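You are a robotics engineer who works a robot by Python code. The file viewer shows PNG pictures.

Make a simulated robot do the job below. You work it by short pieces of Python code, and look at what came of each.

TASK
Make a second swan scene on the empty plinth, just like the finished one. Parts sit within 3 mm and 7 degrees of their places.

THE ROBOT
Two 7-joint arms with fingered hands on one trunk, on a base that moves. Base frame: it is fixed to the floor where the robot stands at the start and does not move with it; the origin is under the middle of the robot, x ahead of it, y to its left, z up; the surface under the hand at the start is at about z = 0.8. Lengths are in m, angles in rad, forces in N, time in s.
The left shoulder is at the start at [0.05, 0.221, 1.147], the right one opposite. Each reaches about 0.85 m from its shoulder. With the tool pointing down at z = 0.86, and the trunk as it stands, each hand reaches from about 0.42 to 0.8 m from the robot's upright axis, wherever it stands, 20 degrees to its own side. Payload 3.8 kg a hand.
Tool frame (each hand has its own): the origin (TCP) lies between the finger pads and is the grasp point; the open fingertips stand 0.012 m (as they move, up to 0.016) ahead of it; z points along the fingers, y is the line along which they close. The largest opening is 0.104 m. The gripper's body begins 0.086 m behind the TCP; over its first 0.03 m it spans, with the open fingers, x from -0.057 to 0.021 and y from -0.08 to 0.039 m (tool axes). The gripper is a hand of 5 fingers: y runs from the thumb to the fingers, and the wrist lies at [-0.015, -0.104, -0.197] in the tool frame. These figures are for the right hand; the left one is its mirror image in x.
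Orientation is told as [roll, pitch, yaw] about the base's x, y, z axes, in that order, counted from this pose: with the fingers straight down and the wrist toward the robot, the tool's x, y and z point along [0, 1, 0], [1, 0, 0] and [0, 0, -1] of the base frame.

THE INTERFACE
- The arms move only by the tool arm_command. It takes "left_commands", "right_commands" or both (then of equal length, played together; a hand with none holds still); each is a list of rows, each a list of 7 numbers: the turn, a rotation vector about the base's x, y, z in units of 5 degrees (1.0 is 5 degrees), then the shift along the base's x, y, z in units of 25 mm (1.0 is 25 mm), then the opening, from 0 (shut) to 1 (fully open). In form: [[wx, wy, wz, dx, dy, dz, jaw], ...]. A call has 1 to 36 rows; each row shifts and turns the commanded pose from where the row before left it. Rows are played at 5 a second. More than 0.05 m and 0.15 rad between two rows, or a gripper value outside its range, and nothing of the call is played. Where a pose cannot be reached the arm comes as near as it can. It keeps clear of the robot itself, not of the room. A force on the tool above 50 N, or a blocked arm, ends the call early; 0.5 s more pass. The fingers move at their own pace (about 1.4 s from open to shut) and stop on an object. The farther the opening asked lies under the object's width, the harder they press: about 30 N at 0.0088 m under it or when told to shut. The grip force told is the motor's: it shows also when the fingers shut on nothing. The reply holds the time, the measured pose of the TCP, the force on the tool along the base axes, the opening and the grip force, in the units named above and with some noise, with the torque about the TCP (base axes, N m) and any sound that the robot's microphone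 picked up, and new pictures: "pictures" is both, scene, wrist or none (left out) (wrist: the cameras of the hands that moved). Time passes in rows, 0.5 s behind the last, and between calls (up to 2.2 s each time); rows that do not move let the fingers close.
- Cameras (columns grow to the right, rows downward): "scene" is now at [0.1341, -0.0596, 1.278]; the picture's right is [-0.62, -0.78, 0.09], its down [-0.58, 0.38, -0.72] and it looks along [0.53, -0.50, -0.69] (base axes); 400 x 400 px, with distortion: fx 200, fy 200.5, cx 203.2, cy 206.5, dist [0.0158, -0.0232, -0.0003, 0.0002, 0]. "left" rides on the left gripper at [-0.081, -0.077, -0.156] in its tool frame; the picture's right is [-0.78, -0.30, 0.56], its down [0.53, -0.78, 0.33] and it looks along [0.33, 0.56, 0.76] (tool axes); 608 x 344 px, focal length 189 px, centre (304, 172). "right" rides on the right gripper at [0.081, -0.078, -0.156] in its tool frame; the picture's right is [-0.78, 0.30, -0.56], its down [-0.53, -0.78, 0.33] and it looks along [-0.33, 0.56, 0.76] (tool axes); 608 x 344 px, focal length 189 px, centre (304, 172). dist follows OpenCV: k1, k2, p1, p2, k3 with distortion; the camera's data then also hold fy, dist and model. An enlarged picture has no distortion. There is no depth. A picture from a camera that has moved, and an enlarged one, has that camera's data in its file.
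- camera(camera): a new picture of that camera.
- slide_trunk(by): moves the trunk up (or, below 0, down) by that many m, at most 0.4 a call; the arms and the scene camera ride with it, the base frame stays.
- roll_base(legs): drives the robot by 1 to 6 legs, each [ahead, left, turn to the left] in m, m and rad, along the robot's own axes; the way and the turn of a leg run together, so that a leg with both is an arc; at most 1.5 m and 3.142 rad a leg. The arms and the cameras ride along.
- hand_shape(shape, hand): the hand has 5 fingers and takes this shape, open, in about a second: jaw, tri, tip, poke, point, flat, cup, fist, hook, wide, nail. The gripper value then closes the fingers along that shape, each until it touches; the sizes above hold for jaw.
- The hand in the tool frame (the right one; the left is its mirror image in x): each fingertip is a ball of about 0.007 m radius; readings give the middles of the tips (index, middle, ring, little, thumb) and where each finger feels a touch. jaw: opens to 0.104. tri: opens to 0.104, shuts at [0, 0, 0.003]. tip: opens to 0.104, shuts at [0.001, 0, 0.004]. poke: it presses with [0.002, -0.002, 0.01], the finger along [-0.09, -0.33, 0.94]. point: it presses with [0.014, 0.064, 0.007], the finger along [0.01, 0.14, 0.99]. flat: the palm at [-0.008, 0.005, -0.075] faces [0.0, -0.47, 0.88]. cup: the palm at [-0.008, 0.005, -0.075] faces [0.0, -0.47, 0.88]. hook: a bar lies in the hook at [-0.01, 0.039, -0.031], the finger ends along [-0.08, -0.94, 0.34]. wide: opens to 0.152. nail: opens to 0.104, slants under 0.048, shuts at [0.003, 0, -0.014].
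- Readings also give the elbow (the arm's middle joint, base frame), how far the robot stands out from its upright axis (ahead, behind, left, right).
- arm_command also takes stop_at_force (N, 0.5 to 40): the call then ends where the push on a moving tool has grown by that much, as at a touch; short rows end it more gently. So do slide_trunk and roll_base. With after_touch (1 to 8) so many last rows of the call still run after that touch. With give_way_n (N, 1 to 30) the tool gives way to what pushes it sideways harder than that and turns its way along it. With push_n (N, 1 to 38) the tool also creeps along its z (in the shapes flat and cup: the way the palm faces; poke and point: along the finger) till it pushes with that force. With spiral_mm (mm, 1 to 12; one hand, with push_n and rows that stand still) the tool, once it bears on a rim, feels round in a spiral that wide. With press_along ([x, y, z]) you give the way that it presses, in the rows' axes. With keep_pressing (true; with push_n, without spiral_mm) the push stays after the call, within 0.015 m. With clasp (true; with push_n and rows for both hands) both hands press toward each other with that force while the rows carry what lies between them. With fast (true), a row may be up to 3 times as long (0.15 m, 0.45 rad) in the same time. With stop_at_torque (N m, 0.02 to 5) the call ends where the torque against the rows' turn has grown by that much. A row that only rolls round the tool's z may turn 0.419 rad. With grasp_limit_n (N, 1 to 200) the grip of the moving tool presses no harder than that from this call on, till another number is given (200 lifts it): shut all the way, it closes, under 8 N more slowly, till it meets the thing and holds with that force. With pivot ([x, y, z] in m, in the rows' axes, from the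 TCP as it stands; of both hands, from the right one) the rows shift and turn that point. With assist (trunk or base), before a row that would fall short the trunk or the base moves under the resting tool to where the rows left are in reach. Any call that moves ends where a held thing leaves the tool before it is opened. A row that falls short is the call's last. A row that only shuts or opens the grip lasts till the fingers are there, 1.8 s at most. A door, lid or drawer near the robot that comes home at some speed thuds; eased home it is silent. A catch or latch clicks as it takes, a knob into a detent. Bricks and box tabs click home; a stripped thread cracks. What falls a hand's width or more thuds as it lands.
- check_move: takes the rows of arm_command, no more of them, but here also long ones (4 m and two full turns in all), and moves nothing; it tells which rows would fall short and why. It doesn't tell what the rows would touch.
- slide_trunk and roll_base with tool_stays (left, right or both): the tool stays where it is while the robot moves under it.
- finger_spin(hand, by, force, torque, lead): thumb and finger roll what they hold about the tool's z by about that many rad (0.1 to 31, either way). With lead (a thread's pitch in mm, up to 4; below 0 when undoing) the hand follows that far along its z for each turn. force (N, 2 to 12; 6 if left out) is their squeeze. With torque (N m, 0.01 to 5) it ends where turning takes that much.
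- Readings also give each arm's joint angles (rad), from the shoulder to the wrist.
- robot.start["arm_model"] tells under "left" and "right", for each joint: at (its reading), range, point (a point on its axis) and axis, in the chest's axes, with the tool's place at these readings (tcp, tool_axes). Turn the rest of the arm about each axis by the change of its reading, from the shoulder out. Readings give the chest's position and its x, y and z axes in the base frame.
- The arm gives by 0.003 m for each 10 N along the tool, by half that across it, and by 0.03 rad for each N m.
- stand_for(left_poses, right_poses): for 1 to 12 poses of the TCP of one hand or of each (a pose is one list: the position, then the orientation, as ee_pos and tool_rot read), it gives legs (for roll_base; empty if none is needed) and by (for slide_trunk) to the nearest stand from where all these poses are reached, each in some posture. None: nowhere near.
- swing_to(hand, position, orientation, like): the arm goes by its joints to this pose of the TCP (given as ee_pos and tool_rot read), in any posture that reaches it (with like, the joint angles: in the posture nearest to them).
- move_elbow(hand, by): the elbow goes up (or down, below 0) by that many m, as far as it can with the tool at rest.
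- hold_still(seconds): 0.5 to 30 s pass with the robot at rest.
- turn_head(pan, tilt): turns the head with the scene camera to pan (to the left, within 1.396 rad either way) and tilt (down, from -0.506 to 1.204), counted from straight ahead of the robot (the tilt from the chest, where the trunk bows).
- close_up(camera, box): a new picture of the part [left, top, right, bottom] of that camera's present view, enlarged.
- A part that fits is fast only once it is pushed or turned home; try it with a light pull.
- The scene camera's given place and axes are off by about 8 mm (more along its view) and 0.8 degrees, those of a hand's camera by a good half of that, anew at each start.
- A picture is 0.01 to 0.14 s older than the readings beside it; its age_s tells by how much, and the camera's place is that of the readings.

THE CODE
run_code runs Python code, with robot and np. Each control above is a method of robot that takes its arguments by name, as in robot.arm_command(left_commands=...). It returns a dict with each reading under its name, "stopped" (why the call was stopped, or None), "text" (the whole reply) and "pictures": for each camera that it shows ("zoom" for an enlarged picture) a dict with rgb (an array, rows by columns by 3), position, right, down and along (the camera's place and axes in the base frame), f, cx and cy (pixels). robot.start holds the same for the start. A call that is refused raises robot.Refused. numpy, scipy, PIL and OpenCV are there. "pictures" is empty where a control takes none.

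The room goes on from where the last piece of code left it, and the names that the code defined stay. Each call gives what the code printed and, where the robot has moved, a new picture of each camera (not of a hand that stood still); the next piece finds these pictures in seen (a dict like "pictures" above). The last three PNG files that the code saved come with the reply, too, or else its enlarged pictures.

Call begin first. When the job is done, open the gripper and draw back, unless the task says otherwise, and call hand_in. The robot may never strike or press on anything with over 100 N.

Request:
begin()

```text
The code runs in /workdir/runs/start0.
time_s: 0.0
left_ee_pos: [0.4952, -0.0443, 1.068]
left_tool_rot: [0.001, 0.001, 0.0]
left_wrist_force: [0.2, -0.1, -0.2]
left_wrist_torque: [0.0, -0.01, -0.01]
left_finger_gap: 0.1038
left_grip_force: 0.0
left_shape: jaw
left_fingertips: [[-0.0059, 0.0582, 0.0029], [0.0108, 0.0593, 0.0032], [0.0281, 0.0594, 0.0003], [0.0429, 0.0571, -0.0193], [-0.0004, -0.0592, 0.0026]]
left_joint angles: [1.407, 0.126, -0.925, 1.773, 0.62, -2.011, 1.087]
left_elbow: [0.3338, 0.2343, 1.0748]
right_ee_pos: [0.2936, -0.4514, 1.115]
right_tool_rot: [-0.001, 0.0, 0.0]
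right_wrist_force: [0.0, 0.5, -0.1]
right_wrist_torque: [0.0, 0.0, 0.02]
right_finger_gap: 0.1035
right_grip_force: 0.0
right_shape: jaw
right_fingertips: [[0.0065, 0.0582, 0.0031], [-0.0106, 0.0591, 0.0046], [-0.0281, 0.059, -0.0005], [-0.0431, 0.0566, -0.0193], [-0.0004, -0.0593, 0.0017]]
right_joint angles: [-0.072, 1.031, 1.232, 2.234, 1.468, -2.011, 0.164]
right_elbow: [0.0316, -0.4873, 1.0236]
trunk travel left (down, up): [-0.225, 0.231]
robot x, y, heading: [-0.0024, -0.0029, -0.002]
stands out: [0.571, 0.32, 0.3, 0.547]
chest position: [0.0117, -0.0004, 1.1514]
chest axes: [[0.99, 0.0, -0.141], [0.0, 1.0, 0.0001], [0.141, -0.0001, 0.99]]
head pan, tilt: [-0.677, 0.653]
at 0 s; pictures: scene, right, left
```

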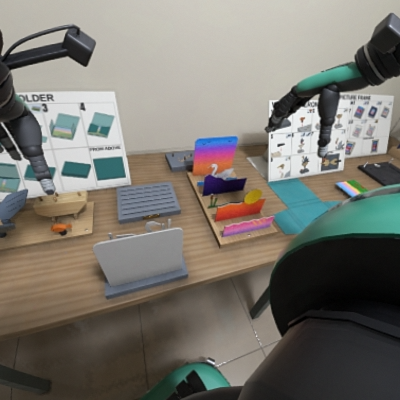

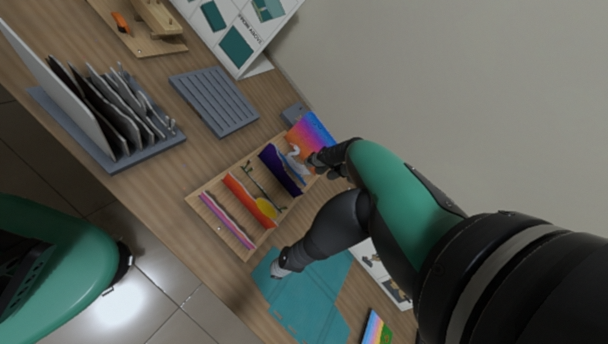

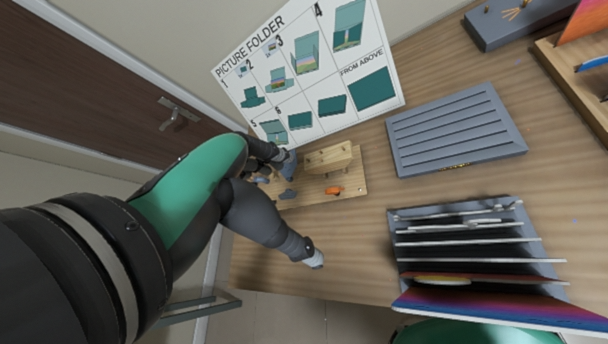

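```python
import json
print(robot.start.keys())
print(robot.start['text'] if 'text' in robot.start else '')
for k,v in robot.start['pictures'].items():
    print(k, {kk:(vv if kk!='rgb' else vv.shape) for kk,vv in v.items()})
from PIL import Image
def save(p,name):
    Image.fromarray(np.asarray(p['rgb']).astype(np.uint8)).save(name)
r=robot.close_up(camera='scene',box=[150,120,290,260]); save(r['pictures']['zoom'],'a.png')
print({kk:(vv if kk!='rgb' else vv.shape) for kk,vv in r['pictures']['zoom'].items()})
r=robot.close_up(camera='scene',box=[80,170,210,300]); save(r['pictures']['zoom'],'b.png')
r=robot.close_up(camera='left',box=[370,60,600,340]); save(r['pictures']['zoom'],'c.png')
```

```text
dict_keys(['stopped', 'text', 'time_s', 'left_ee_pos', 'left_tool_rot', 'left_wrist_force', 'left_wrist_torque', 'left_finger_gap', 'left_grip_force', 'left_shape', 'left_fingertips', 'left_joint angles', 'left_elbow', 'right_ee_pos', 'right_tool_rot', 'right_wrist_force', 'right_wrist_torque', 'right_finger_gap', 'right_grip_force', 'right_shape', 'right_fingertips', 'right_joint angles', 'right_elbow', 'trunk travel left (down, up)', 'robot x, y, heading', 'stands out', 'chest position', 'chest axes', 'head pan, tilt', 'pictures', 'arm_model'])
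time_s: 0.0
left_ee_pos: [0.4952, -0.0443, 1.068]
left_tool_rot: [0.001, 0.001, 0.0]
left_wrist_force: [0.2, -0.1, -0.2]
left_wrist_torque: [0.0, -0.01, -0.01]
left_finger_gap: 0.1038
left_grip_force: 0.0
left_shape: jaw
left_fingertips: [[-0.0059, 0.0582, 0.0029], [0.0108, 0.0593, 0.0032], [0.0281, 0.0594, 0.0003], [0.0429, 0.0571, -0.0193], [-0.0004, -0.0592, 0.0026]]
left_joint angles: [1.407, 0.126, -0.925, 1.773, 0.62, -2.011, 1.087]
left_elbow: [0.3338, 0.2343, 1.0748]
right_ee_pos: [0.2936, -0.4514, 1.115]
right_tool_rot: [-0.001, 0.0, 0.0]
right_wrist_force: [0.0, 0.5, -0.1]
right_wrist_torque: [0.0, 0.0, 0.02]
right_finger_gap: 0.1035
right_grip_force: 0.0
right_shape: jaw
right_fingertips: [[0.0065, 0.0582, 0.0031], [-0.0106, 0.0591, 0.0046], [-0.0281, 0.059, -0.0005], [-0.0431, 0.0566, -0.0193], [-0.0004, -0.0593, 0.0017]]
right_joint angles: [-0.072, 1.031, 1.232, 2.234, 1.468, -2.011, 0.164]
right_elbow: [0.0316, -0.4873, 1.0236]
trunk travel left (down, up): [-0.225, 0.231]
robot x, y, heading: [-0.0024, -0.0029, -0.002]
stands out: [0.571, 0.32, 0.3, 0.547]
chest position: [0.0117, -0.0004, 1.1514]
chest axes: [[0.99, 0.0, -0.141], [0.0, 1.0, 0.0001], [0.141, -0.0001, 0.99]]
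head pan, tilt: [-0.677, 0.653]
scene {'position': array([ 0.1341, -0.0596,  1.278 ]), 'right': array([-0.6199, -0.7797,  0.0882]), 'down': array([-0.5809,  0.3804, -0.7196]), 'along': array([ 0.5276, -0.4973, -0.6887]), 'f': 200.0, 'cx': 203.2, 'cy': 206.5, 'fy': 200.5, 'dist': array([ 0.0158, -0.0232, -0.0003,  0.0002,  0.    ]), 'model': 'radial', 'age_s': 0.025, 'rgb': (400, 400, 3)}
right {'position': array([ 0.2156, -0.3702,  1.2685]), 'right': array([ 0.2958, -0.7769,  0.5559]), 'down': array([-0.7772, -0.534 , -0.3326]), 'along': array([ 0.5552, -0.3336, -0.7618]), 'f': 188.7, 'cx': 304.0, 'cy': 172.0, 'age_s': 0.037, 'rgb': (344, 608, 3)}
left {'position': array([ 0.417 , -0.126 ,  1.2234]), 'right': array([-0.2972, -0.7756, -0.5569]), 'down': array([-0.7769,  0.5355, -0.3312]), 'along': array([ 0.5552,  0.3342, -0.7616]), 'f': 188.7, 'cx': 304.0, 'cy': 172.0, 'age_s': 0.019, 'rgb': (344, 608, 3)}
{'position': array([ 0.1341, -0.0596,  1.278 ]), 'right': array([-0.6199, -0.7797,  0.0882]), 'down': array([-0.5809,  0.3804, -0.7196]), 'along': array([ 0.5276, -0.4973, -0.6887]), 'f': 572.3, 'cx': 152.0, 'cy': 246.8, 'age_s': 0.025, 'rgb': (400, 400, 3)}
at 0 s; pictures: a.png, b.png, c.png
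```

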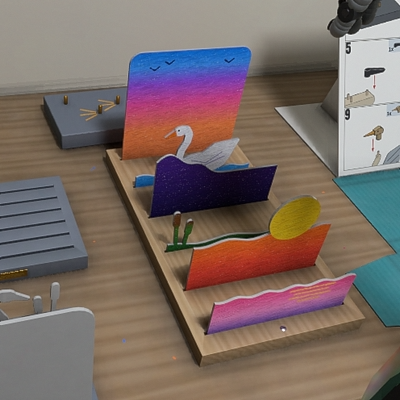

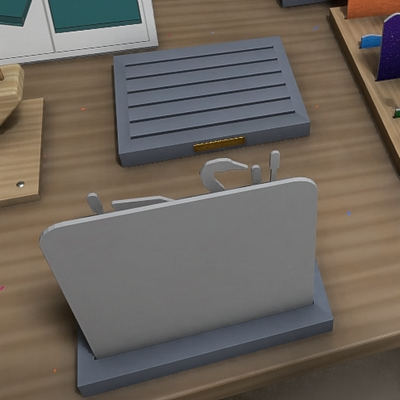

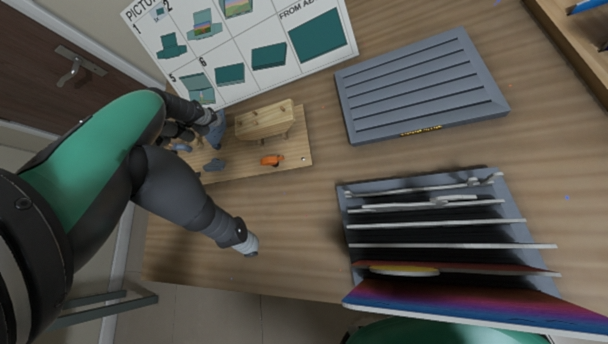

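```python
def zoom(cam,box,name=None):
    r=robot.close_up(camera=cam,box=[int(b) for b in box]); p=r['pictures']['zoom']
    if name: save(p,name)
    return p
def info(p): return {kk:(vv if kk!='rgb' else vv.shape) for kk,vv in p.items()}
za=zoom('left',[380,185,590,335],'a.png'); print(info(za))
zb=zoom('right',[10,20,200,190],'b.png'); print(info(zb))
zc=zoom('right',[170,100,350,270],'c.png'); print(info(zc))
print(json.dumps(robot.start['arm_model'],default=lambda o:np.asarray(o).tolist()))
```

```text
{'position': array([ 0.417 , -0.126 ,  1.2234]), 'right': array([-0.2972, -0.7756, -0.5569]), 'down': array([-0.7769,  0.5355, -0.3312]), 'along': array([ 0.5552,  0.3342, -0.7616]), 'f': 432.9, 'cx': -89.2, 'cy': -29.8, 'age_s': 0.019, 'rgb': (344, 608, 3)}
{'position': array([ 0.2156, -0.3702,  1.2685]), 'right': array([ 0.2958, -0.7769,  0.5559]), 'down': array([-0.7772, -0.534 , -0.3326]), 'along': array([ 0.5552, -0.3336, -0.7618]), 'f': 381.9, 'cx': 615.2, 'cy': 307.6, 'age_s': 0.037, 'rgb': (344, 608, 3)}
{'position': array([ 0.2156, -0.3702,  1.2685]), 'right': array([ 0.2958, -0.7769,  0.5559]), 'down': array([-0.7772, -0.534 , -0.3326]), 'along': array([ 0.5552, -0.3336, -0.7618]), 'f': 381.9, 'cx': 393.0, 'cy': 145.7, 'age_s': 0.037, 'rgb': (344, 608, 3)}
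{"left": {"at": [1.40726, 0.12566, -0.92537, 1.77291, 0.61959, -2.0101, 1.08769], "range": [[-1.15192, 2.96706], [-0.40143, 2.56563], [-2.56563, 2.56563], [0.03491, 2.51327], [-2.86234, 2.86234], [-2.00713, 2.00713], [-3.00197, 3.00197]], "point": [[0.0397, 0.1522, 0.0002], [0.0397, 0.2212, 0.0002], [0.1255, 0.2322, -0.0139], [0.3314, 0.2344, -0.0298], [0.3605, 0.1492, 0.0317], [0.3597, -0.0296, 0.165], [0.3986, -0.0296, 0.1262]], "axis": [[0.0, -1.0, 0.0001], [0.1626, 0.0001, 0.9867], [-0.9789, -0.1252, 0.1613], [-0.0555, -0.5968, -0.8004], [0.0039, 0.8015, -0.5979], [-0.625, -0.4648, -0.6272], [-0.7082, -0.0004, 0.706]], "slides": [false, false, false, false, false, false, false], "tcp": [0.4908, -0.0445, -0.0155], "tool_axes": [[-0.0005, 1.0, 0.0], [0.9901, 0.0005, 0.1407], [0.1407, 0.0001, -0.9901]]}, "right": {"at": [-0.07191, 1.03236, 1.23238, 2.23472, 1.46835, -2.0101, 0.16441], "range": [[-1.15192, 2.96706], [-0.40143, 2.56563], [-2.56563, 2.56563], [0.03491, 2.51327], [-2.86234, 2.86234], [-2.00713, 2.00713], [-3.00197, 3.00197]], "point": [[0.0397, -0.1519, 0.0002], [0.0397, -0.221, 0.0003], [0.0365, -0.2962, -0.0445], [0.0405, -0.486, -0.1259], [0.0813, -0.4992, -0.0256], [0.1547, -0.4662, 0.1824], [0.1936, -0.4662, 0.1435]], "axis": [[0.0, -1.0, 0.0001], [-0.9974, 0.0, 0.0716], [-0.0367, -0.8585, -0.5114], [-0.9205, -0.1702, 0.3518], [0.329, 0.1481, 0.9326], [0.1156, -0.9865, 0.1159], [0.7083, 0.0, -0.7059]], "slides": [false, false, false, false, false, false, false], "tcp": [0.2859, -0.4512, 0.0018], "tool_axes": [[0.0, 1.0, 0.0], [0.99, 0.0, 0.1409], [0.1409, 0.0, -0.99]]}}
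at 0 s; pictures: a.png, b.png, c.png
```

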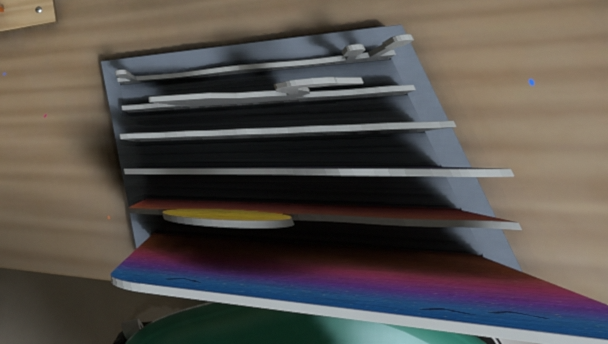

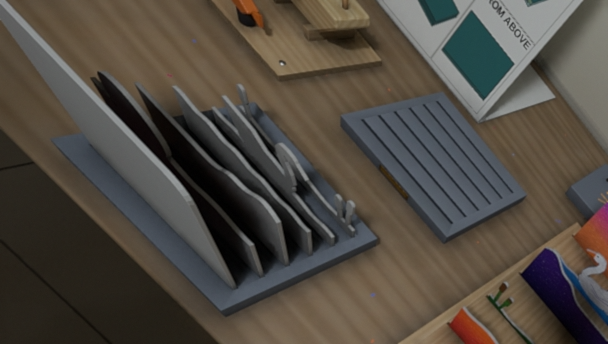

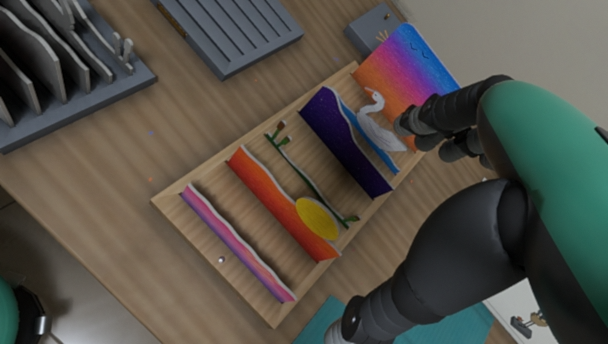

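```python
import cv2
from scipy.spatial.transform import Rotation as Rot
np.set_printoptions(precision=4,suppress=True,linewidth=150)
def ray(p,u,v):
    fx=p['f']; fy=p.get('fy',p['f'])
    x=(u-p['cx'])/fx; y=(v-p['cy'])/fy
    if 'dist' in p and p['dist'] is not None:
        K=np.array([[fx,0,p['cx']],[0,fy,p['cy']],[0,0,1]])
        x,y=cv2.undistortPoints(np.array([[[u,v]]],float),K,np.array(p['dist'],float))[0,0]
    d=x*np.array(p['right'])+y*np.array(p['down'])+np.array(p['along'])
    return np.array(p['position']),d/np.linalg.norm(d)
def bp(p,u,v,z):
    o,d=ray(p,u,v); return o+d*(z-o[2])/d[2]
def proj(p,X):
    X=np.atleast_2d(X)-np.array(p['position'])
    c=np.stack([X@p['right'],X@p['down'],X@p['along']],1)
    x=c[:,0]/c[:,2]; y=c[:,1]/c[:,2]
    if 'dist' in p and p['dist'] is not None:
        k1,k2,p1,p2,k3=p['dist']; r2=x*x+y*y; s=1+k1*r2+k2*r2**2+k3*r2**3
        x,y=x*s+2*p1*x*y+p2*(r2+2*x*x), y*s+p1*(r2+2*y*y)+2*p2*x*y
    return np.stack([p['f']*x+p['cx'],p.get('fy',p['f'])*y+p['cy']],1)
def tri(obs):
    A=np.zeros((3,3));b=np.zeros(3)
    for p,u,v in obs:
        o,d=ray(p,u,v); M=np.eye(3)-np.outer(d,d); A+=M;b+=M@o
    X=np.linalg.solve(A,b)
    res=[np.linalg.norm(np.cross(X-ray(p,u,v)[0],ray(p,u,v)[1])) for p,u,v in obs]
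    return X,np.array(res)
R0=np.array([[0,1,0],[1,0,0],[0,0,-1]],float).T
def Rtool(rpy): return Rot.from_euler('xyz',rpy).as_matrix()@R0
def rpy_of(R): return Rot.from_matrix(R@R0.T).as_euler('xyz')
def big(p,name,s=2,grid=None):
    im=cv2.resize(np.asarray(p['rgb']).astype(np.uint8),None,fx=s,fy=s,interpolation=cv2.INTER_CUBIC)
    Image.fromarray(im).save(name)
S0=robot.start['pictures']
for nm,uv in dict(pl_fl=(118,221),pl_fr=(181,211),pl_bl=(117,187),pl_br=(171,181),fin_l=(105,293),fin_r=(188,274),rack_nl=(220,243),rack_nr=(278,229),rack_fl=(187,172)).items():
    print(nm,bp(S0['scene'],*uv,0.815))
r=robot.turn_head(pan=-0.45,tilt=0.75)
print(r['text'])
```

```text
pl_fl [ 0.5799 -0.1419  0.815 ]
pl_fr [ 0.512  -0.3202  0.815 ]
pl_bl [ 0.7337 -0.1997  0.815 ]
pl_br [ 0.665  -0.3778  0.815 ]
fin_l [ 0.3924 -0.038   0.815 ]
fin_r [ 0.3215 -0.2128  0.815 ]
rack_nl [ 0.3449 -0.3409  0.815 ]
rack_nr [ 0.2794 -0.5284  0.815 ]
rack_fl [ 0.6825 -0.4639  0.815 ]
time_s: 1.1
left_ee_pos: [0.4952, -0.0443, 1.068]
left_tool_rot: [0.001, 0.001, 0.0]
left_wrist_force: [0.3, -0.2, -1.0]
left_wrist_torque: [-0.01, -0.03, 0.01]
left_finger_gap: 0.1038
left_grip_force: 0.0
left_shape: jaw
left_fingertips: [[-0.0059, 0.0582, 0.0029], [0.0108, 0.0593, 0.0032], [0.0281, 0.0594, 0.0003], [0.0429, 0.0571, -0.0193], [-0.0004, -0.0592, 0.0026]]
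left_joint angles: [1.407, 0.126, -0.925, 1.773, 0.62, -2.011, 1.087]
left_elbow: [0.3338, 0.2343, 1.0748]
right_ee_pos: [0.2935, -0.4514, 1.1151]
right_tool_rot: [-0.001, 0.0, 0.0]
right_wrist_force: [0.0, -1.2, 1.2]
right_wrist_torque: [-0.02, 0.0, 0.01]
right_finger_gap: 0.1035
right_grip_force: 0.1
right_shape: jaw
right_fingertips: [[0.0065, 0.0582, 0.0031], [-0.0106, 0.0591, 0.0046], [-0.0281, 0.059, -0.0005], [-0.0431, 0.0566, -0.0193], [-0.0004, -0.0593, 0.0017]]
right_joint angles: [-0.072, 1.031, 1.232, 2.234, 1.468, -2.011, 0.164]
right_elbow: [0.0316, -0.4873, 1.0236]
trunk travel left (down, up): [-0.225, 0.231]
robot x, y, heading: [-0.0024, -0.0029, -0.002]
stands out: [0.571, 0.32, 0.3, 0.547]
chest position: [0.0116, -0.0004, 1.1514]
chest axes: [[0.99, 0.0, -0.141], [0.0, 1.0, 0.0001], [0.141, -0.0001, 0.99]]
head pan, tilt: [-0.45, 0.75]
at 1 s; pictures: scene
```

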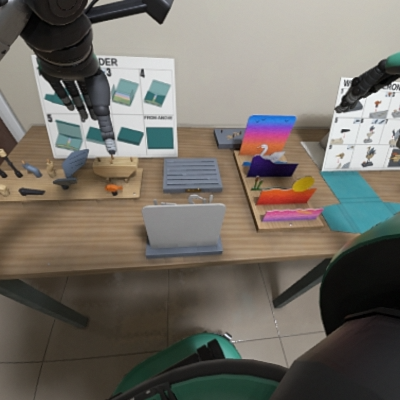

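```python
S1=seen['scene']
z1=zoom('scene',[158,140,228,210],'a.png'); 
z2=zoom('scene',[225,105,335,240],'b.png'); 
z3=zoom('scene',[135,175,235,275],'c.png'); 
for z,n in((z1,'a.png'),(z2,'b.png'),(z3,'c.png')):
    print(info(z)); big(z,n,2)
```

```text
{'position': array([ 0.1401, -0.0395,  1.2679]), 'right': array([-0.4308, -0.9004,  0.0613]), 'down': array([-0.7109,  0.2968, -0.6375]), 'along': array([ 0.5558, -0.3182, -0.768 ]), 'f': 1142.0, 'cx': 258.1, 'cy': 379.1, 'age_s': 0.043, 'rgb': (400, 400, 3)}
{'position': array([ 0.1401, -0.0395,  1.2679]), 'right': array([-0.4308, -0.9004,  0.0613]), 'down': array([-0.7109,  0.2968, -0.6375]), 'along': array([ 0.5558, -0.3182, -0.768 ]), 'f': 594.8, 'cx': -28.4, 'cy': 300.6, 'age_s': 0.043, 'rgb': (400, 400, 3)}
{'position': array([ 0.1401, -0.0395,  1.2679]), 'right': array([-0.4308, -0.9004,  0.0613]), 'down': array([-0.7109,  0.2968, -0.6375]), 'along': array([ 0.5558, -0.3182, -0.768 ]), 'f': 800.3, 'cx': 272.6, 'cy': 126.1, 'age_s': 0.043, 'rgb': (400, 400, 3)}
at 1 s; pictures: a.png, b.png, c.png
```

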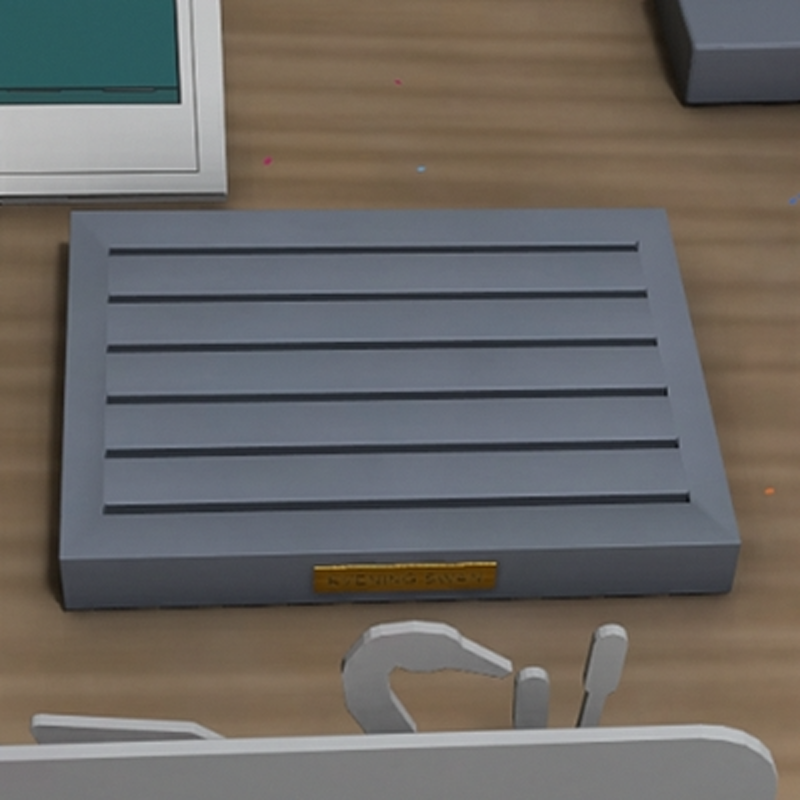

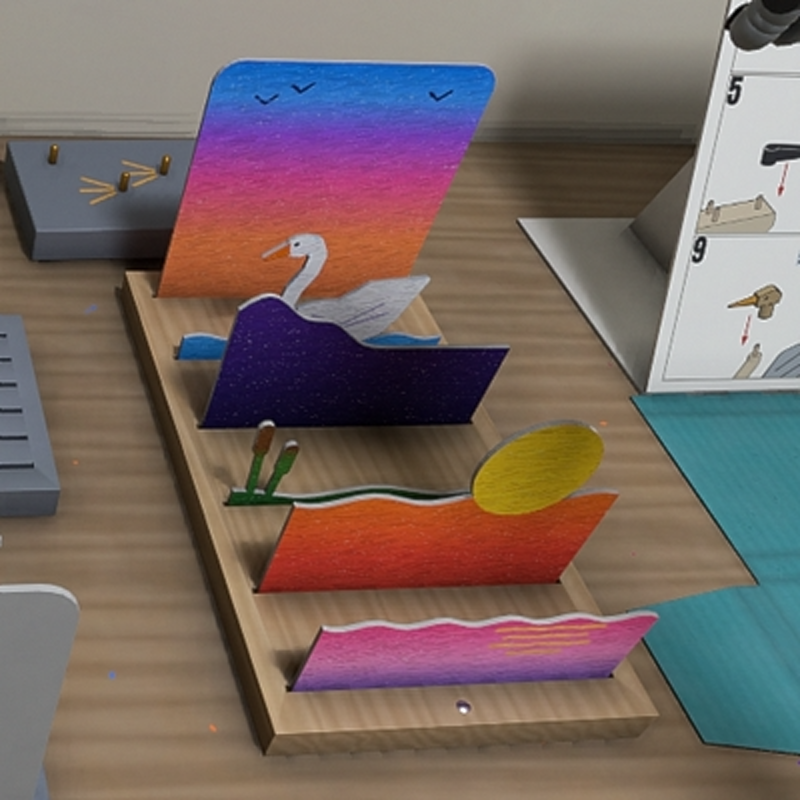

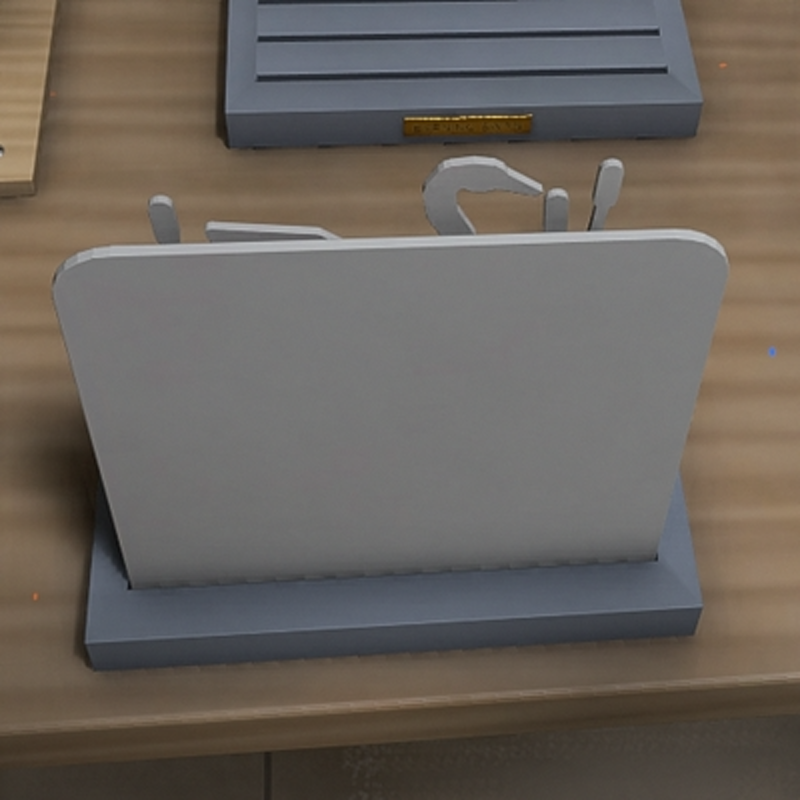

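```python
def h(U,V,s=2): return ((U+0.5)/s-0.5,(V+0.5)/s-0.5)
zl=zoom('left',[375,70,540,185],'a.png'); big(zl,'a.png',2)
zr=zoom('right',[155,55,275,145],'b.png'); big(zr,'b.png',2)
for zt in (0.81,0.82):
    P={n:bp(z1,*h(*uv),zt) for n,uv in dict(BL=(70,211),BR=(666,209),FR=(741,541),FL=(59,557)).items()}
    print(P, np.linalg.norm(P['BL']-P['BR']),np.linalg.norm(P['FL']-P['FR']),np.linalg.norm(P['BL']-P['FL']),np.arctan2(*(P['BL']-P['FL'])[1::-1]))
    for a,b in [((110,250),(638,245)),((109,298),(647,293)),((108,348),(657,341)),((107,399),(667,391)),((106,453),(678,443)),((105,509),(689,497))]:
        A=bp(z1,*h(*a),zt);B=bp(z1,*h(*b),zt); print((A+B)/2,np.linalg.norm(A-B))
    for a,b in [((158,297),(407,295)),((178,358),(440,355)),((200,428),(473,423)),((226,504),(515,497)),((256,591),(560,582)),((290,690),(612,677))]:
        A=bp(z2,*h(*a),zt);B=bp(z2,*h(*b),zt); print('rack',(A+B)/2,np.linalg.norm(A-B),np.arctan2(*(A-B)[1::-1])-np.pi/2)
```

```text
{'BL': array([ 0.7319, -0.1952,  0.81  ]), 'BR': array([ 0.6641, -0.3759,  0.81  ]), 'FR': array([ 0.5197, -0.3235,  0.81  ]), 'FL': array([ 0.5859, -0.1432,  0.81  ])} 0.19292885543359684 0.19208630754865968 0.15497589793221517 -0.34228174682986384
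[ 0.6797 -0.2795  0.81  ] 0.16821846360288242
[ 0.6573 -0.2712  0.81  ] 0.167855728695494
[ 0.6354 -0.2633  0.81  ] 0.16780107558635696
[ 0.6137 -0.2553  0.81  ] 0.16761740921440174
[ 0.5919 -0.2475  0.81  ] 0.16759401182142714
[ 0.5702 -0.2396  0.81  ] 0.16743698083603992
rack [ 0.6203 -0.5484  0.81  ] 0.16977333793247998 -0.3490403513854583
rack [ 0.5623 -0.5266  0.81  ] 0.16990591685244727 -0.3525849700583539
rack [ 0.5034 -0.5027  0.81  ] 0.16786489598597584 -0.3520538479542017
rack [ 0.4453 -0.4817  0.81  ] 0.1682786008420344 -0.3536598578285308
rack [ 0.3866 -0.4596  0.81  ] 0.16677790808460766 -0.35705238879905643
rack [ 0.328 -0.438  0.81 ] 0.1662480349779863 -0.3550650766251171
{'BL': array([ 0.719 , -0.1918,  0.82  ]), 'BR': array([ 0.6527, -0.3685,  0.82  ]), 'FR': array([ 0.5114, -0.3173,  0.82  ]), 'FL': array([ 0.5762, -0.1409,  0.82  ])} 0.18871551506597084 0.1878913674405868 0.15159140573015775 -0.3422817468298638
[ 0.6679 -0.2742  0.82  ] 0.1645447692678119
[ 0.646  -0.2661  0.82  ] 0.1641899560661974
[ 0.6245 -0.2584  0.82  ] 0.16413649651698906
[ 0.6033 -0.2506  0.82  ] 0.16395684120360457
[ 0.582  -0.2429  0.82  ] 0.16393395478230444
[ 0.5608 -0.2353  0.82  ] 0.16378035316982376
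rack [ 0.6099 -0.5373  0.82  ] 0.1660656869621266 -0.3490403513854583
rack [ 0.553 -0.516  0.82 ] 0.16619537051367347 -0.352584970058353
rack [ 0.4954 -0.4926  0.82  ] 0.16419892315378595 -0.35205384795420147
rack [ 0.4387 -0.4721  0.82  ] 0.16460359318005513 -0.35365985782853104
rack [ 0.3812 -0.4504  0.82  ] 0.16313567379579771 -0.35705238879905643
rack [ 0.3239 -0.4293  0.82  ] 0.162617372497576 -0.3550650766251173
at 1 s; pictures: a.png, b.png
```

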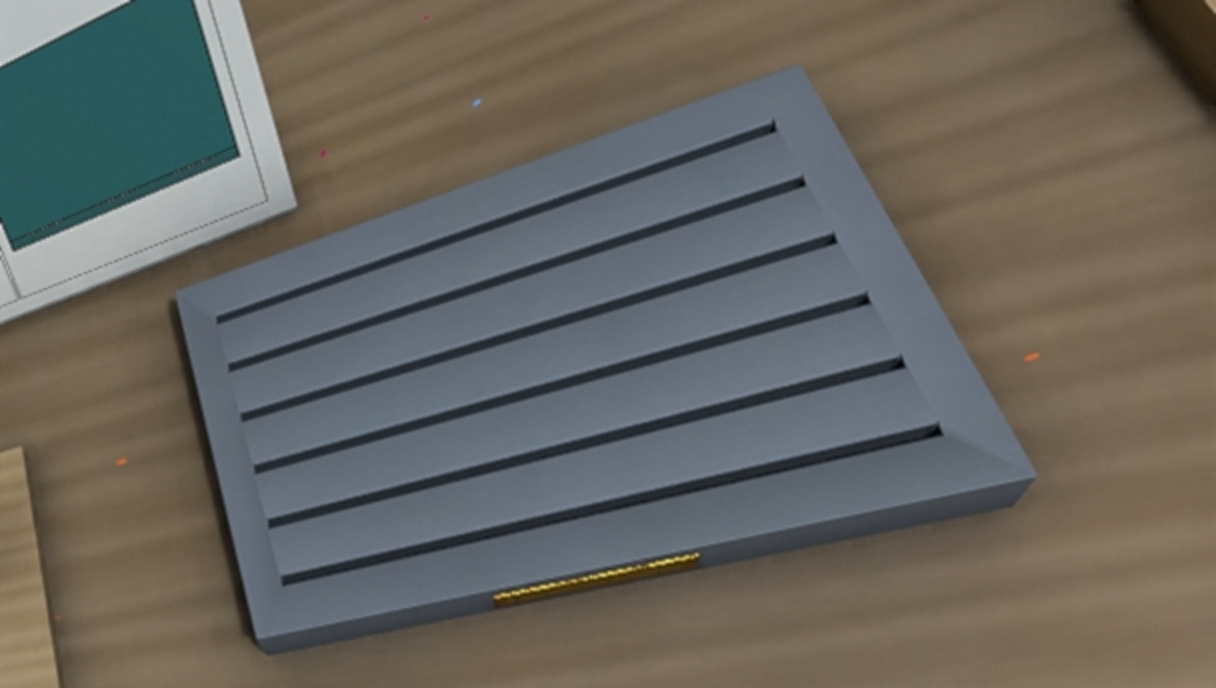

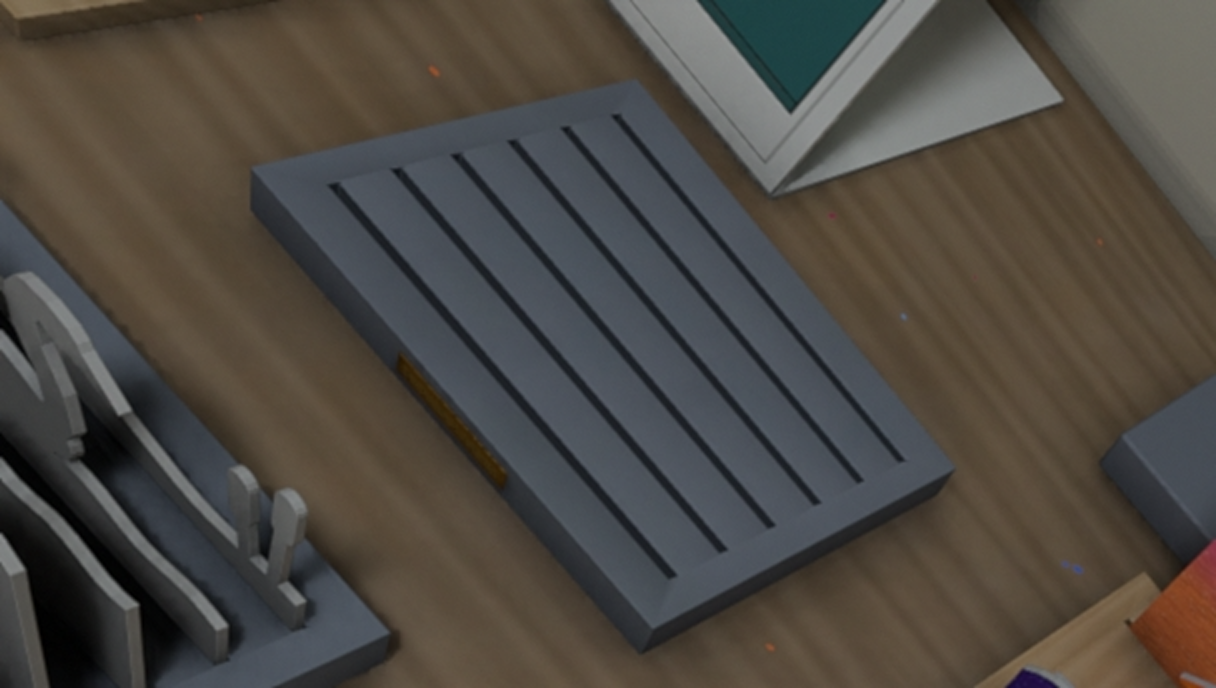

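```python
cs=dict(BL=(70,211),BR=(666,209),FR=(741,541),FL=(59,557))
cl=dict(BL=(176,292),BR=(801,65),FR=(1036,476),FL=(257,639))
cr=dict(BL=(638,81),BR=(955,467),FR=(651,628),FL=(251,168))
for k in cs:
    print(k,tri([(z1,*h(*cs[k])),(zl,*h(*cl[k])),(zr,*h(*cr[k]))]), tri([(zl,*h(*cl[k])),(zr,*h(*cr[k]))]))
print(tri([(z1,*h(769,491)),(zl,*h(1032,357)),(zr,*h(770,647))]))
print(tri([(z1,*h(421,169)),(zl,*h(477,102)),(zr,*h(903,316))]))
def state():
    return robot.hold_still(seconds=0.5)
def rows_to(p0,R_0,p1,R_1,jaw,step=0.03,astep=0.12,n=None):
    rv=Rot.from_matrix(R_1@R_0.T).as_rotvec(); d=np.array(p1)-np.array(p0)
    if n is None: n=int(max(1,np.ceil(np.linalg.norm(d)/step),np.ceil(np.linalg.norm(rv)/astep)))
    return [list(np.degrees(rv/n)/5)+list(d/n/0.025)+[jaw] for _ in range(n)]
st=robot.start
p0=np.array(st['right_ee_pos']);Ra=Rtool(st['right_tool_rot'])
for p in ([0.32,-0.43,0.86],[0.44,-0.47,0.84],[0.55,-0.515,0.86],[0.61,-0.535,0.93],[0.61,-0.535,0.98],[0.56,-0.235,0.84],[0.67,-0.275,0.93],[0.67,-0.275,1.0]):
    r=robot.check_move(right_commands=rows_to(p0,Ra,p,Rtool([0,0,-0.35]),1,n=4))
    print(p,r['text'])
```

```text
BL (array([ 0.7025, -0.1918,  0.8191]), array([0.0111, 0.0022, 0.0128])) (array([ 0.7088, -0.1922,  0.8036]), array([0.0064, 0.0064]))
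BR (array([ 0.6389, -0.3662,  0.8192]), array([0.01  , 0.0023, 0.0121])) (array([ 0.6415, -0.3701,  0.8071]), array([0.0064, 0.0064]))
FR (array([ 0.5003, -0.3166,  0.818 ]), array([0.0099, 0.0024, 0.0122])) (array([ 0.5007, -0.3196,  0.804 ]), array([0.006, 0.006]))
FL (array([ 0.5635, -0.1414,  0.8184]), array([0.0104, 0.0025, 0.0126])) (array([ 0.5676, -0.1395,  0.7999]), array([0.0059, 0.0059]))
(array([ 0.534 , -0.349 ,  0.7959]), array([0.01  , 0.0023, 0.0119]))
(array([ 0.7106, -0.3143,  0.7983]), array([0.0106, 0.0026, 0.0128]))
[0.32, -0.43, 0.86] every row is in reach
right fingertips at the last pose, as now bent (base frame): [[0.377, -0.444, 0.856], [0.372, -0.46, 0.855], [0.367, -0.476, 0.859], [0.36, -0.49, 0.878], [0.265, -0.41, 0.857]]
[0.44, -0.47, 0.84] every row is in reach
right fingertips at the last pose, as now bent (base frame): [[0.497, -0.484, 0.836], [0.492, -0.5, 0.834], [0.487, -0.516, 0.838], [0.48, -0.53, 0.857], [0.385, -0.45, 0.837]]
[0.55, -0.515, 0.86] every row is in reach
right fingertips at the last pose, as now bent (base frame): [[0.607, -0.529, 0.856], [0.602, -0.545, 0.855], [0.597, -0.561, 0.859], [0.59, -0.575, 0.878], [0.495, -0.495, 0.857]]
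[0.61, -0.535, 0.93] every row is in reach
right fingertips at the last pose, as now bent (base frame): [[0.667, -0.549, 0.926], [0.662, -0.565, 0.925], [0.657, -0.581, 0.929], [0.65, -0.595, 0.948], [0.555, -0.515, 0.927]]
[0.61, -0.535, 0.98] every row is in reach
right fingertips at the last pose, as now bent (base frame): [[0.667, -0.549, 0.976], [0.662, -0.565, 0.974], [0.657, -0.581, 0.978], [0.65, -0.595, 0.997], [0.555, -0.515, 0.977]]
[0.56, -0.235, 0.84] every row is in reach
right fingertips at the last pose, as now bent (base frame): [[0.617, -0.249, 0.836], [0.612, -0.265, 0.834], [0.607, -0.281, 0.838], [0.6, -0.295, 0.857], [0.505, -0.215, 0.837]]
[0.67, -0.275, 0.93] every row is in reach
right fingertips at the last pose, as now bent (base frame): [[0.727, -0.289, 0.926], [0.722, -0.305, 0.925], [0.717, -0.321, 0.929], [0.71, -0.335, 0.948], [0.615, -0.255, 0.927]]
[0.67, -0.275, 1.0] every row is in reach
right fingertips at the last pose, as now bent (base frame): [[0.727, -0.289, 0.996], [0.722, -0.305, 0.995], [0.717, -0.321, 0.999], [0.71, -0.335, 1.018], [0.615, -0.255, 0.997]]
at 1 s; pictures: scene
```

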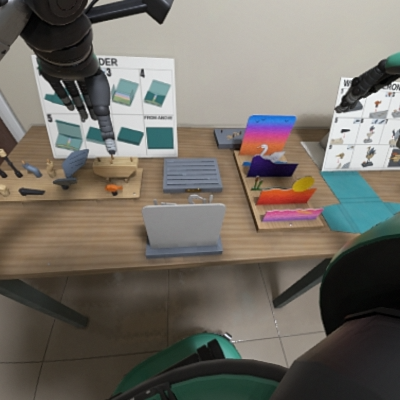

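```python
ST={'r':None,'jaw':{'left':1.0,'right':1.0}}
def upd(r):
    ST['r']=r; return r
def pose(hand='right',r=None):
    r=r or ST['r']; return np.array(r[hand+'_ee_pos']),Rtool(r[hand+'_tool_rot'])
def brief(r,hand='right'):
    print(hand,'pos',r[hand+'_ee_pos'],'rot',r[hand+'_tool_rot'],'F',r[hand+'_wrist_force'],'T',r[hand+'_wrist_torque'],'gap',r[hand+'_finger_gap'],'grip',r[hand+'_grip_force'],'stopped',r['stopped'])
def move(pos=None,rpy=None,jaw=None,hand='right',step=0.03,astep=0.1,R=None,quiet=False,tail=1,**kw):
    p0,Ra=pose(hand)
    if jaw is None: jaw=ST['jaw'][hand]
    p1=p0 if pos is None else np.array(pos,float)
    Rb=R if R is not None else (Ra if rpy is None else Rtool(rpy))
    rows=rows_to(p0,Ra,p1,Rb,jaw,step,astep)
    rows+= [[0,0,0,0,0,0,jaw]]*tail
    assert len(rows)<=36
    r=robot.arm_command(**{hand+'_commands':rows},**kw); upd(r); ST['jaw'][hand]=jaw
    if not quiet: brief(r,hand)
    return r
upd(state())
r=move([0.45,0.17,1.10],[0,0,0],hand='left')
r=move([0.50,-0.33,1.06],[0,0,-0.35])
print(r['text'])
```

```text
left pos [0.4504, 0.1691, 1.1] rot [0.001, 0.003, 0.0] F [-0.3, 1.3, -0.1] T [-0.01, 0.03, -0.02] gap 0.1038 grip 0.0 stopped None
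right pos [0.5017, -0.3294, 1.0571] rot [-0.002, 0.001, -0.345] F [-0.1, 0.7, 0.1] T [0.04, 0.0, -0.01] gap 0.1039 grip 0.0 stopped None
time_s: 6.3
left_ee_pos: [0.4499, 0.169, 1.1002]
left_tool_rot: [0.001, 0.001, 0.0]
left_wrist_force: [-1.0, 0.6, 0.4]
left_wrist_torque: [-0.01, 0.0, -0.02]
left_finger_gap: 0.1038
left_grip_force: 0.1
left_shape: jaw
left_fingertips: [[-0.0059, 0.0582, 0.0029], [0.0108, 0.0593, 0.0032], [0.0281, 0.0594, 0.0003], [0.0429, 0.0571, -0.0193], [-0.0004, -0.0592, 0.0026]]
left_joint angles: [1.613, 1.004, -0.955, 2.21, 1.241, -1.756, 1.054]
left_elbow: [0.2298, 0.4543, 1.1435]
right_ee_pos: [0.5017, -0.3294, 1.0571]
right_tool_rot: [-0.002, 0.001, -0.345]
right_wrist_force: [-0.1, 0.7, 0.1]
right_wrist_torque: [0.04, 0.0, -0.01]
right_finger_gap: 0.1039
right_grip_force: 0.0
right_shape: jaw
right_fingertips: [[0.0065, 0.0582, 0.0031], [-0.0106, 0.0591, 0.0046], [-0.0281, 0.059, -0.0005], [-0.0431, 0.0566, -0.0193], [-0.0004, -0.0593, 0.0017]]
right_joint angles: [-0.435, 1.874, 0.806, 2.053, 1.328, -1.309, 1.091]
right_elbow: [0.1258, -0.4909, 1.2253]
right joints allow a turn about the tool's z of: [1.92, -2.967]
trunk travel left (down, up): [-0.225, 0.231]
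robot x, y, heading: [-0.0024, -0.0029, -0.002]
stands out: [0.571, 0.32, 0.528, 0.568]
chest position: [0.0107, -0.0005, 1.1507]
chest axes: [[0.9899, 0.0, -0.1416], [0.0, 1.0, 0.0003], [0.1416, -0.0003, 0.9899]]
head pan, tilt: [-0.45, 0.75]
at 6 s; pictures: scene, right, left
```

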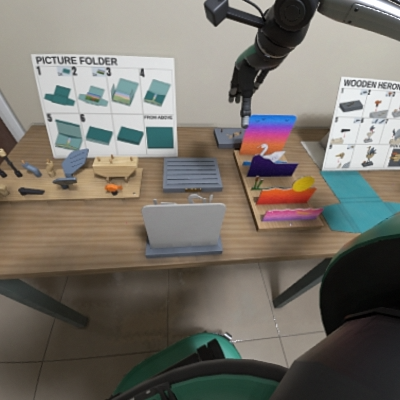

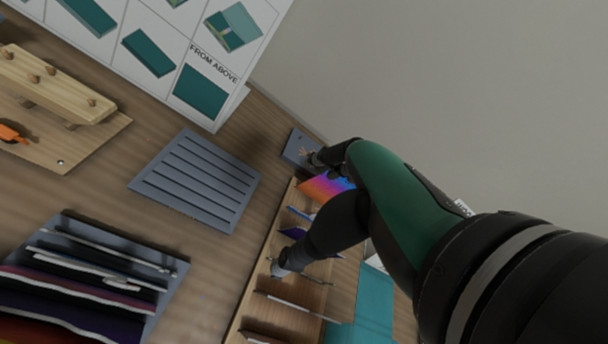

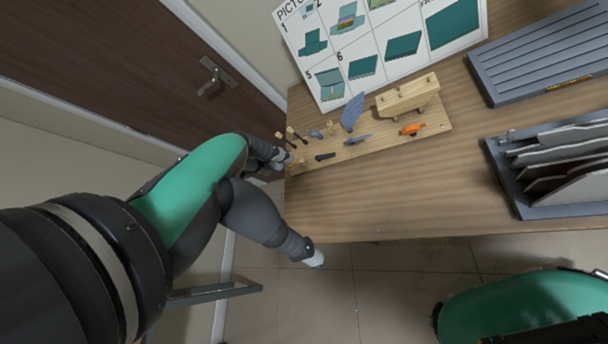

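```python
PL0=np.array([[0.705,-0.192,0.815],[0.64,-0.368,0.815],[0.50,-0.318,0.815],[0.565,-0.141,0.815]])
def snap(pts,cam='right',m=12,name=None,s=2):
    p=robot.camera(camera=cam)['pictures'][cam]
    uv=proj(p,pts); H,W=p['rgb'].shape[:2]
    b=[max(0,uv[:,0].min()-m),max(0,uv[:,1].min()-m),min(W,uv[:,0].max()+m),min(H,uv[:,1].max()+m)]
    z=zoom(cam,b)
    if name: big(z,name,s)
    return z
CAL=[]
r=robot.close_up(camera='right',box=[100,100,280,250]); print(r.keys()); print(r['text'])
upd(state())
CAL.append(snap(PL0,name='a.png'))
r=move([0.60,-0.33,1.02],[0,0,0.35]); upd(state()); CAL.append(snap(PL0,name='b.png'))
r=move([0.64,-0.27,1.02],[0,0,0.95]); upd(state()); CAL.append(snap(PL0,name='c.png'))
```

```text
dict_keys(['stopped', 'text', '2.29 times; it has an f, cx and cy of its own', 'pictures'])
2.29 times; it has an f, cx and cy of its own
right pos [0.5999, -0.3304, 1.0208] rot [0.003, 0.003, 0.346] F [-0.1, 0.5, 0.2] T [0.0, 0.01, -0.01] gap 0.1039 grip 0.0 stopped None
right pos [0.6387, -0.2692, 1.0202] rot [0.001, -0.005, 0.95] F [0.6, -1.4, 0.1] T [0.01, 0.0, 0.02] gap 0.1039 grip 0.1 stopped None
at 12 s; pictures: scene, right, a.png, b.png, c.png
```

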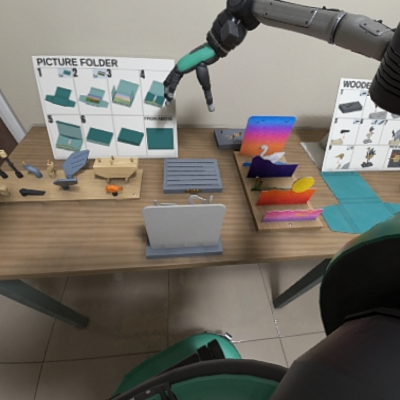

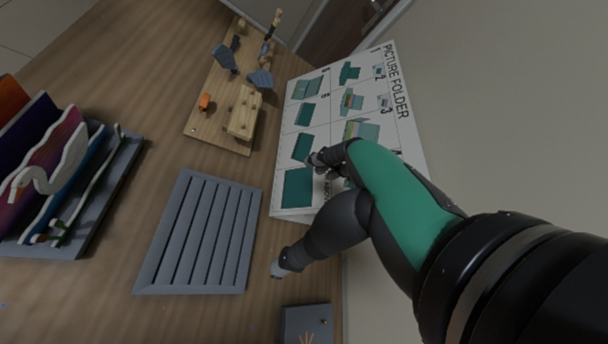

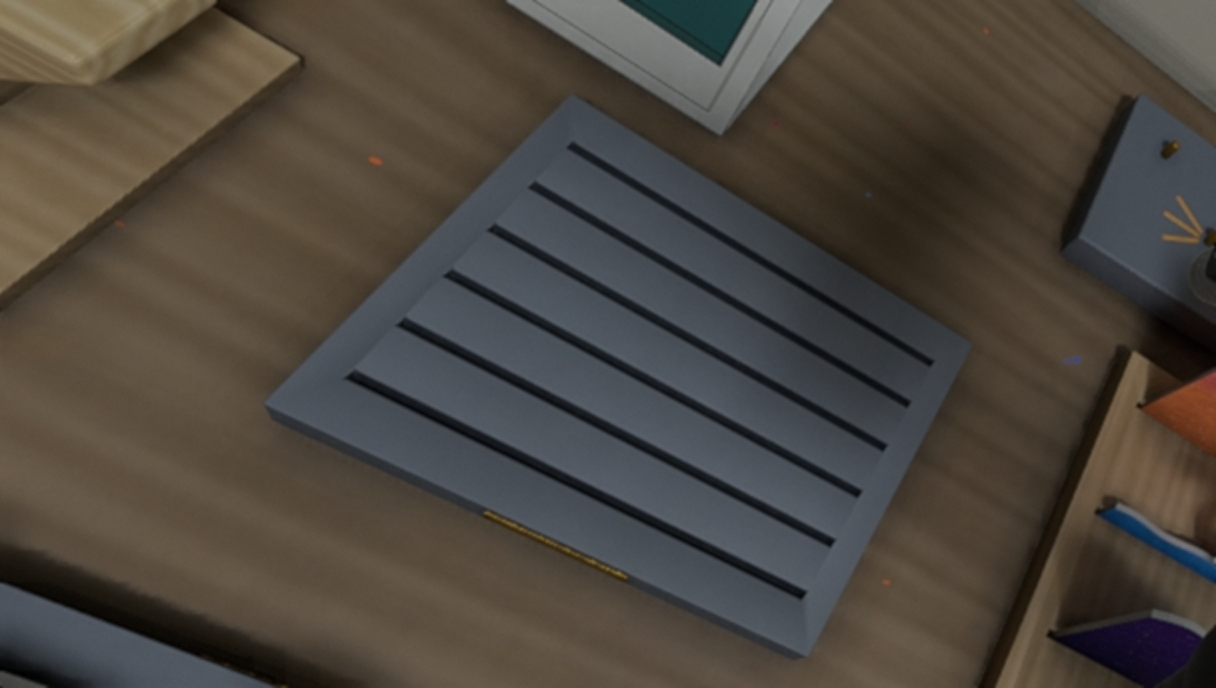

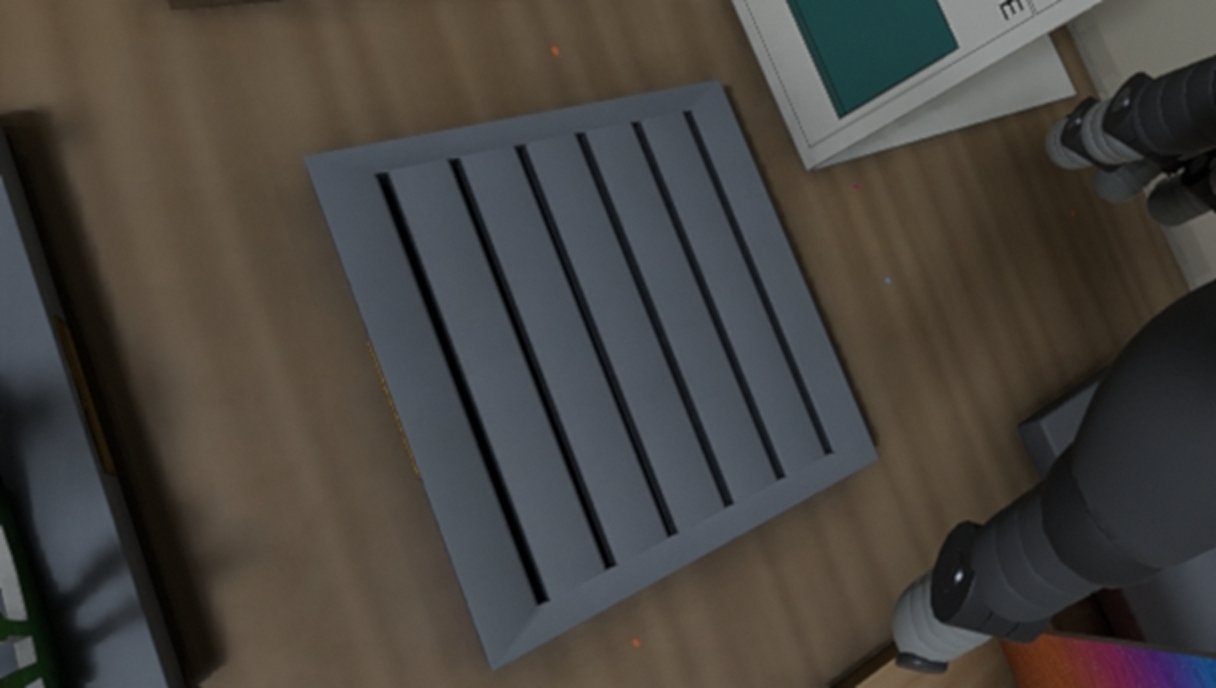

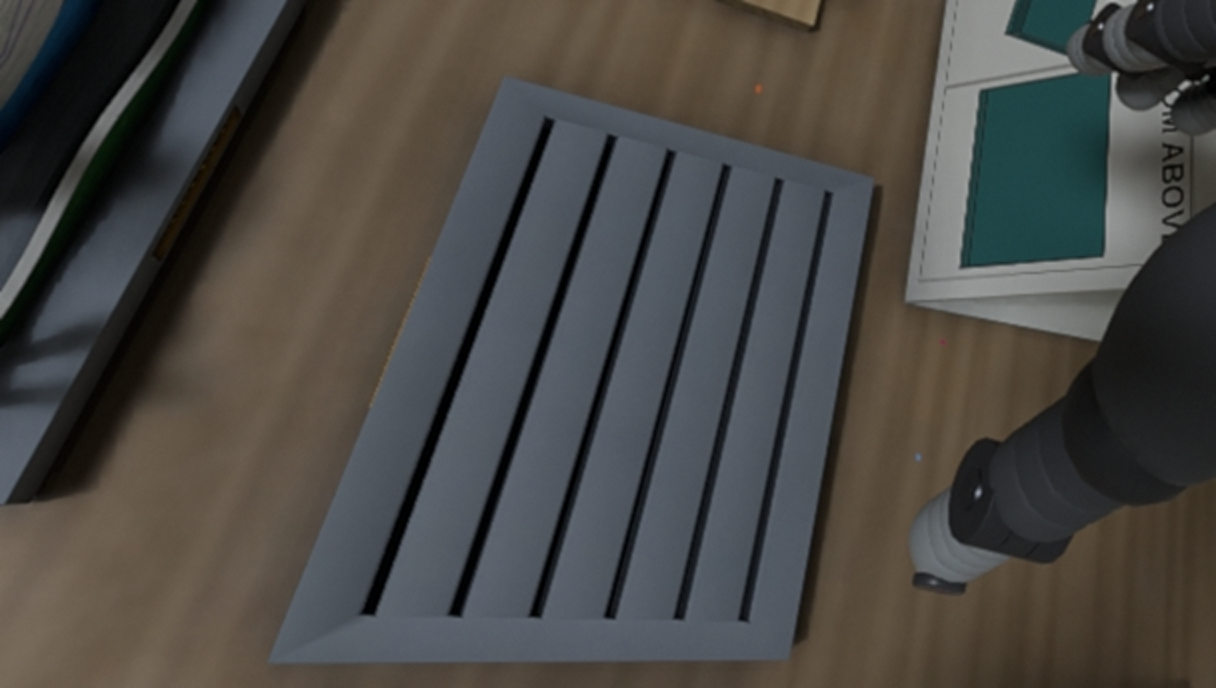

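```python
FIN=np.array([[x,y,z] for x,y in [(0.39,-0.04),(0.32,-0.215),(0.53,-0.09),(0.46,-0.27)] for z in (0.8,0.9)])
Rb=Rot.from_rotvec([0.12,0.33,0]).as_matrix()@Rtool([0,0,0.95])
p0,Ra=pose()
print(robot.check_move(right_commands=rows_to(p0,Ra,[0.60,-0.25,1.02],Rb,1,n=4))['text'])
r=move([0.60,-0.25,1.02],R=Rb); upd(state())
CAL.append(snap(PL0,name='a.png'))
F1=snap(FIN,name='b.png')
```

```text
every row is in reach
right fingertips at the last pose, as now bent (base frame): [[0.628, -0.2, 1.015], [0.641, -0.208, 1.008], [0.655, -0.218, 1.006], [0.671, -0.23, 1.019], [0.566, -0.299, 1.025]]
right pos [0.6019, -0.2505, 1.0207] rot [0.344, 0.09, 0.966] F [-0.2, 0.1, -0.4] T [0.0, 0.03, -0.01] gap 0.1039 grip 0.0 stopped None
at 14 s; pictures: scene, right, a.png, b.png
```

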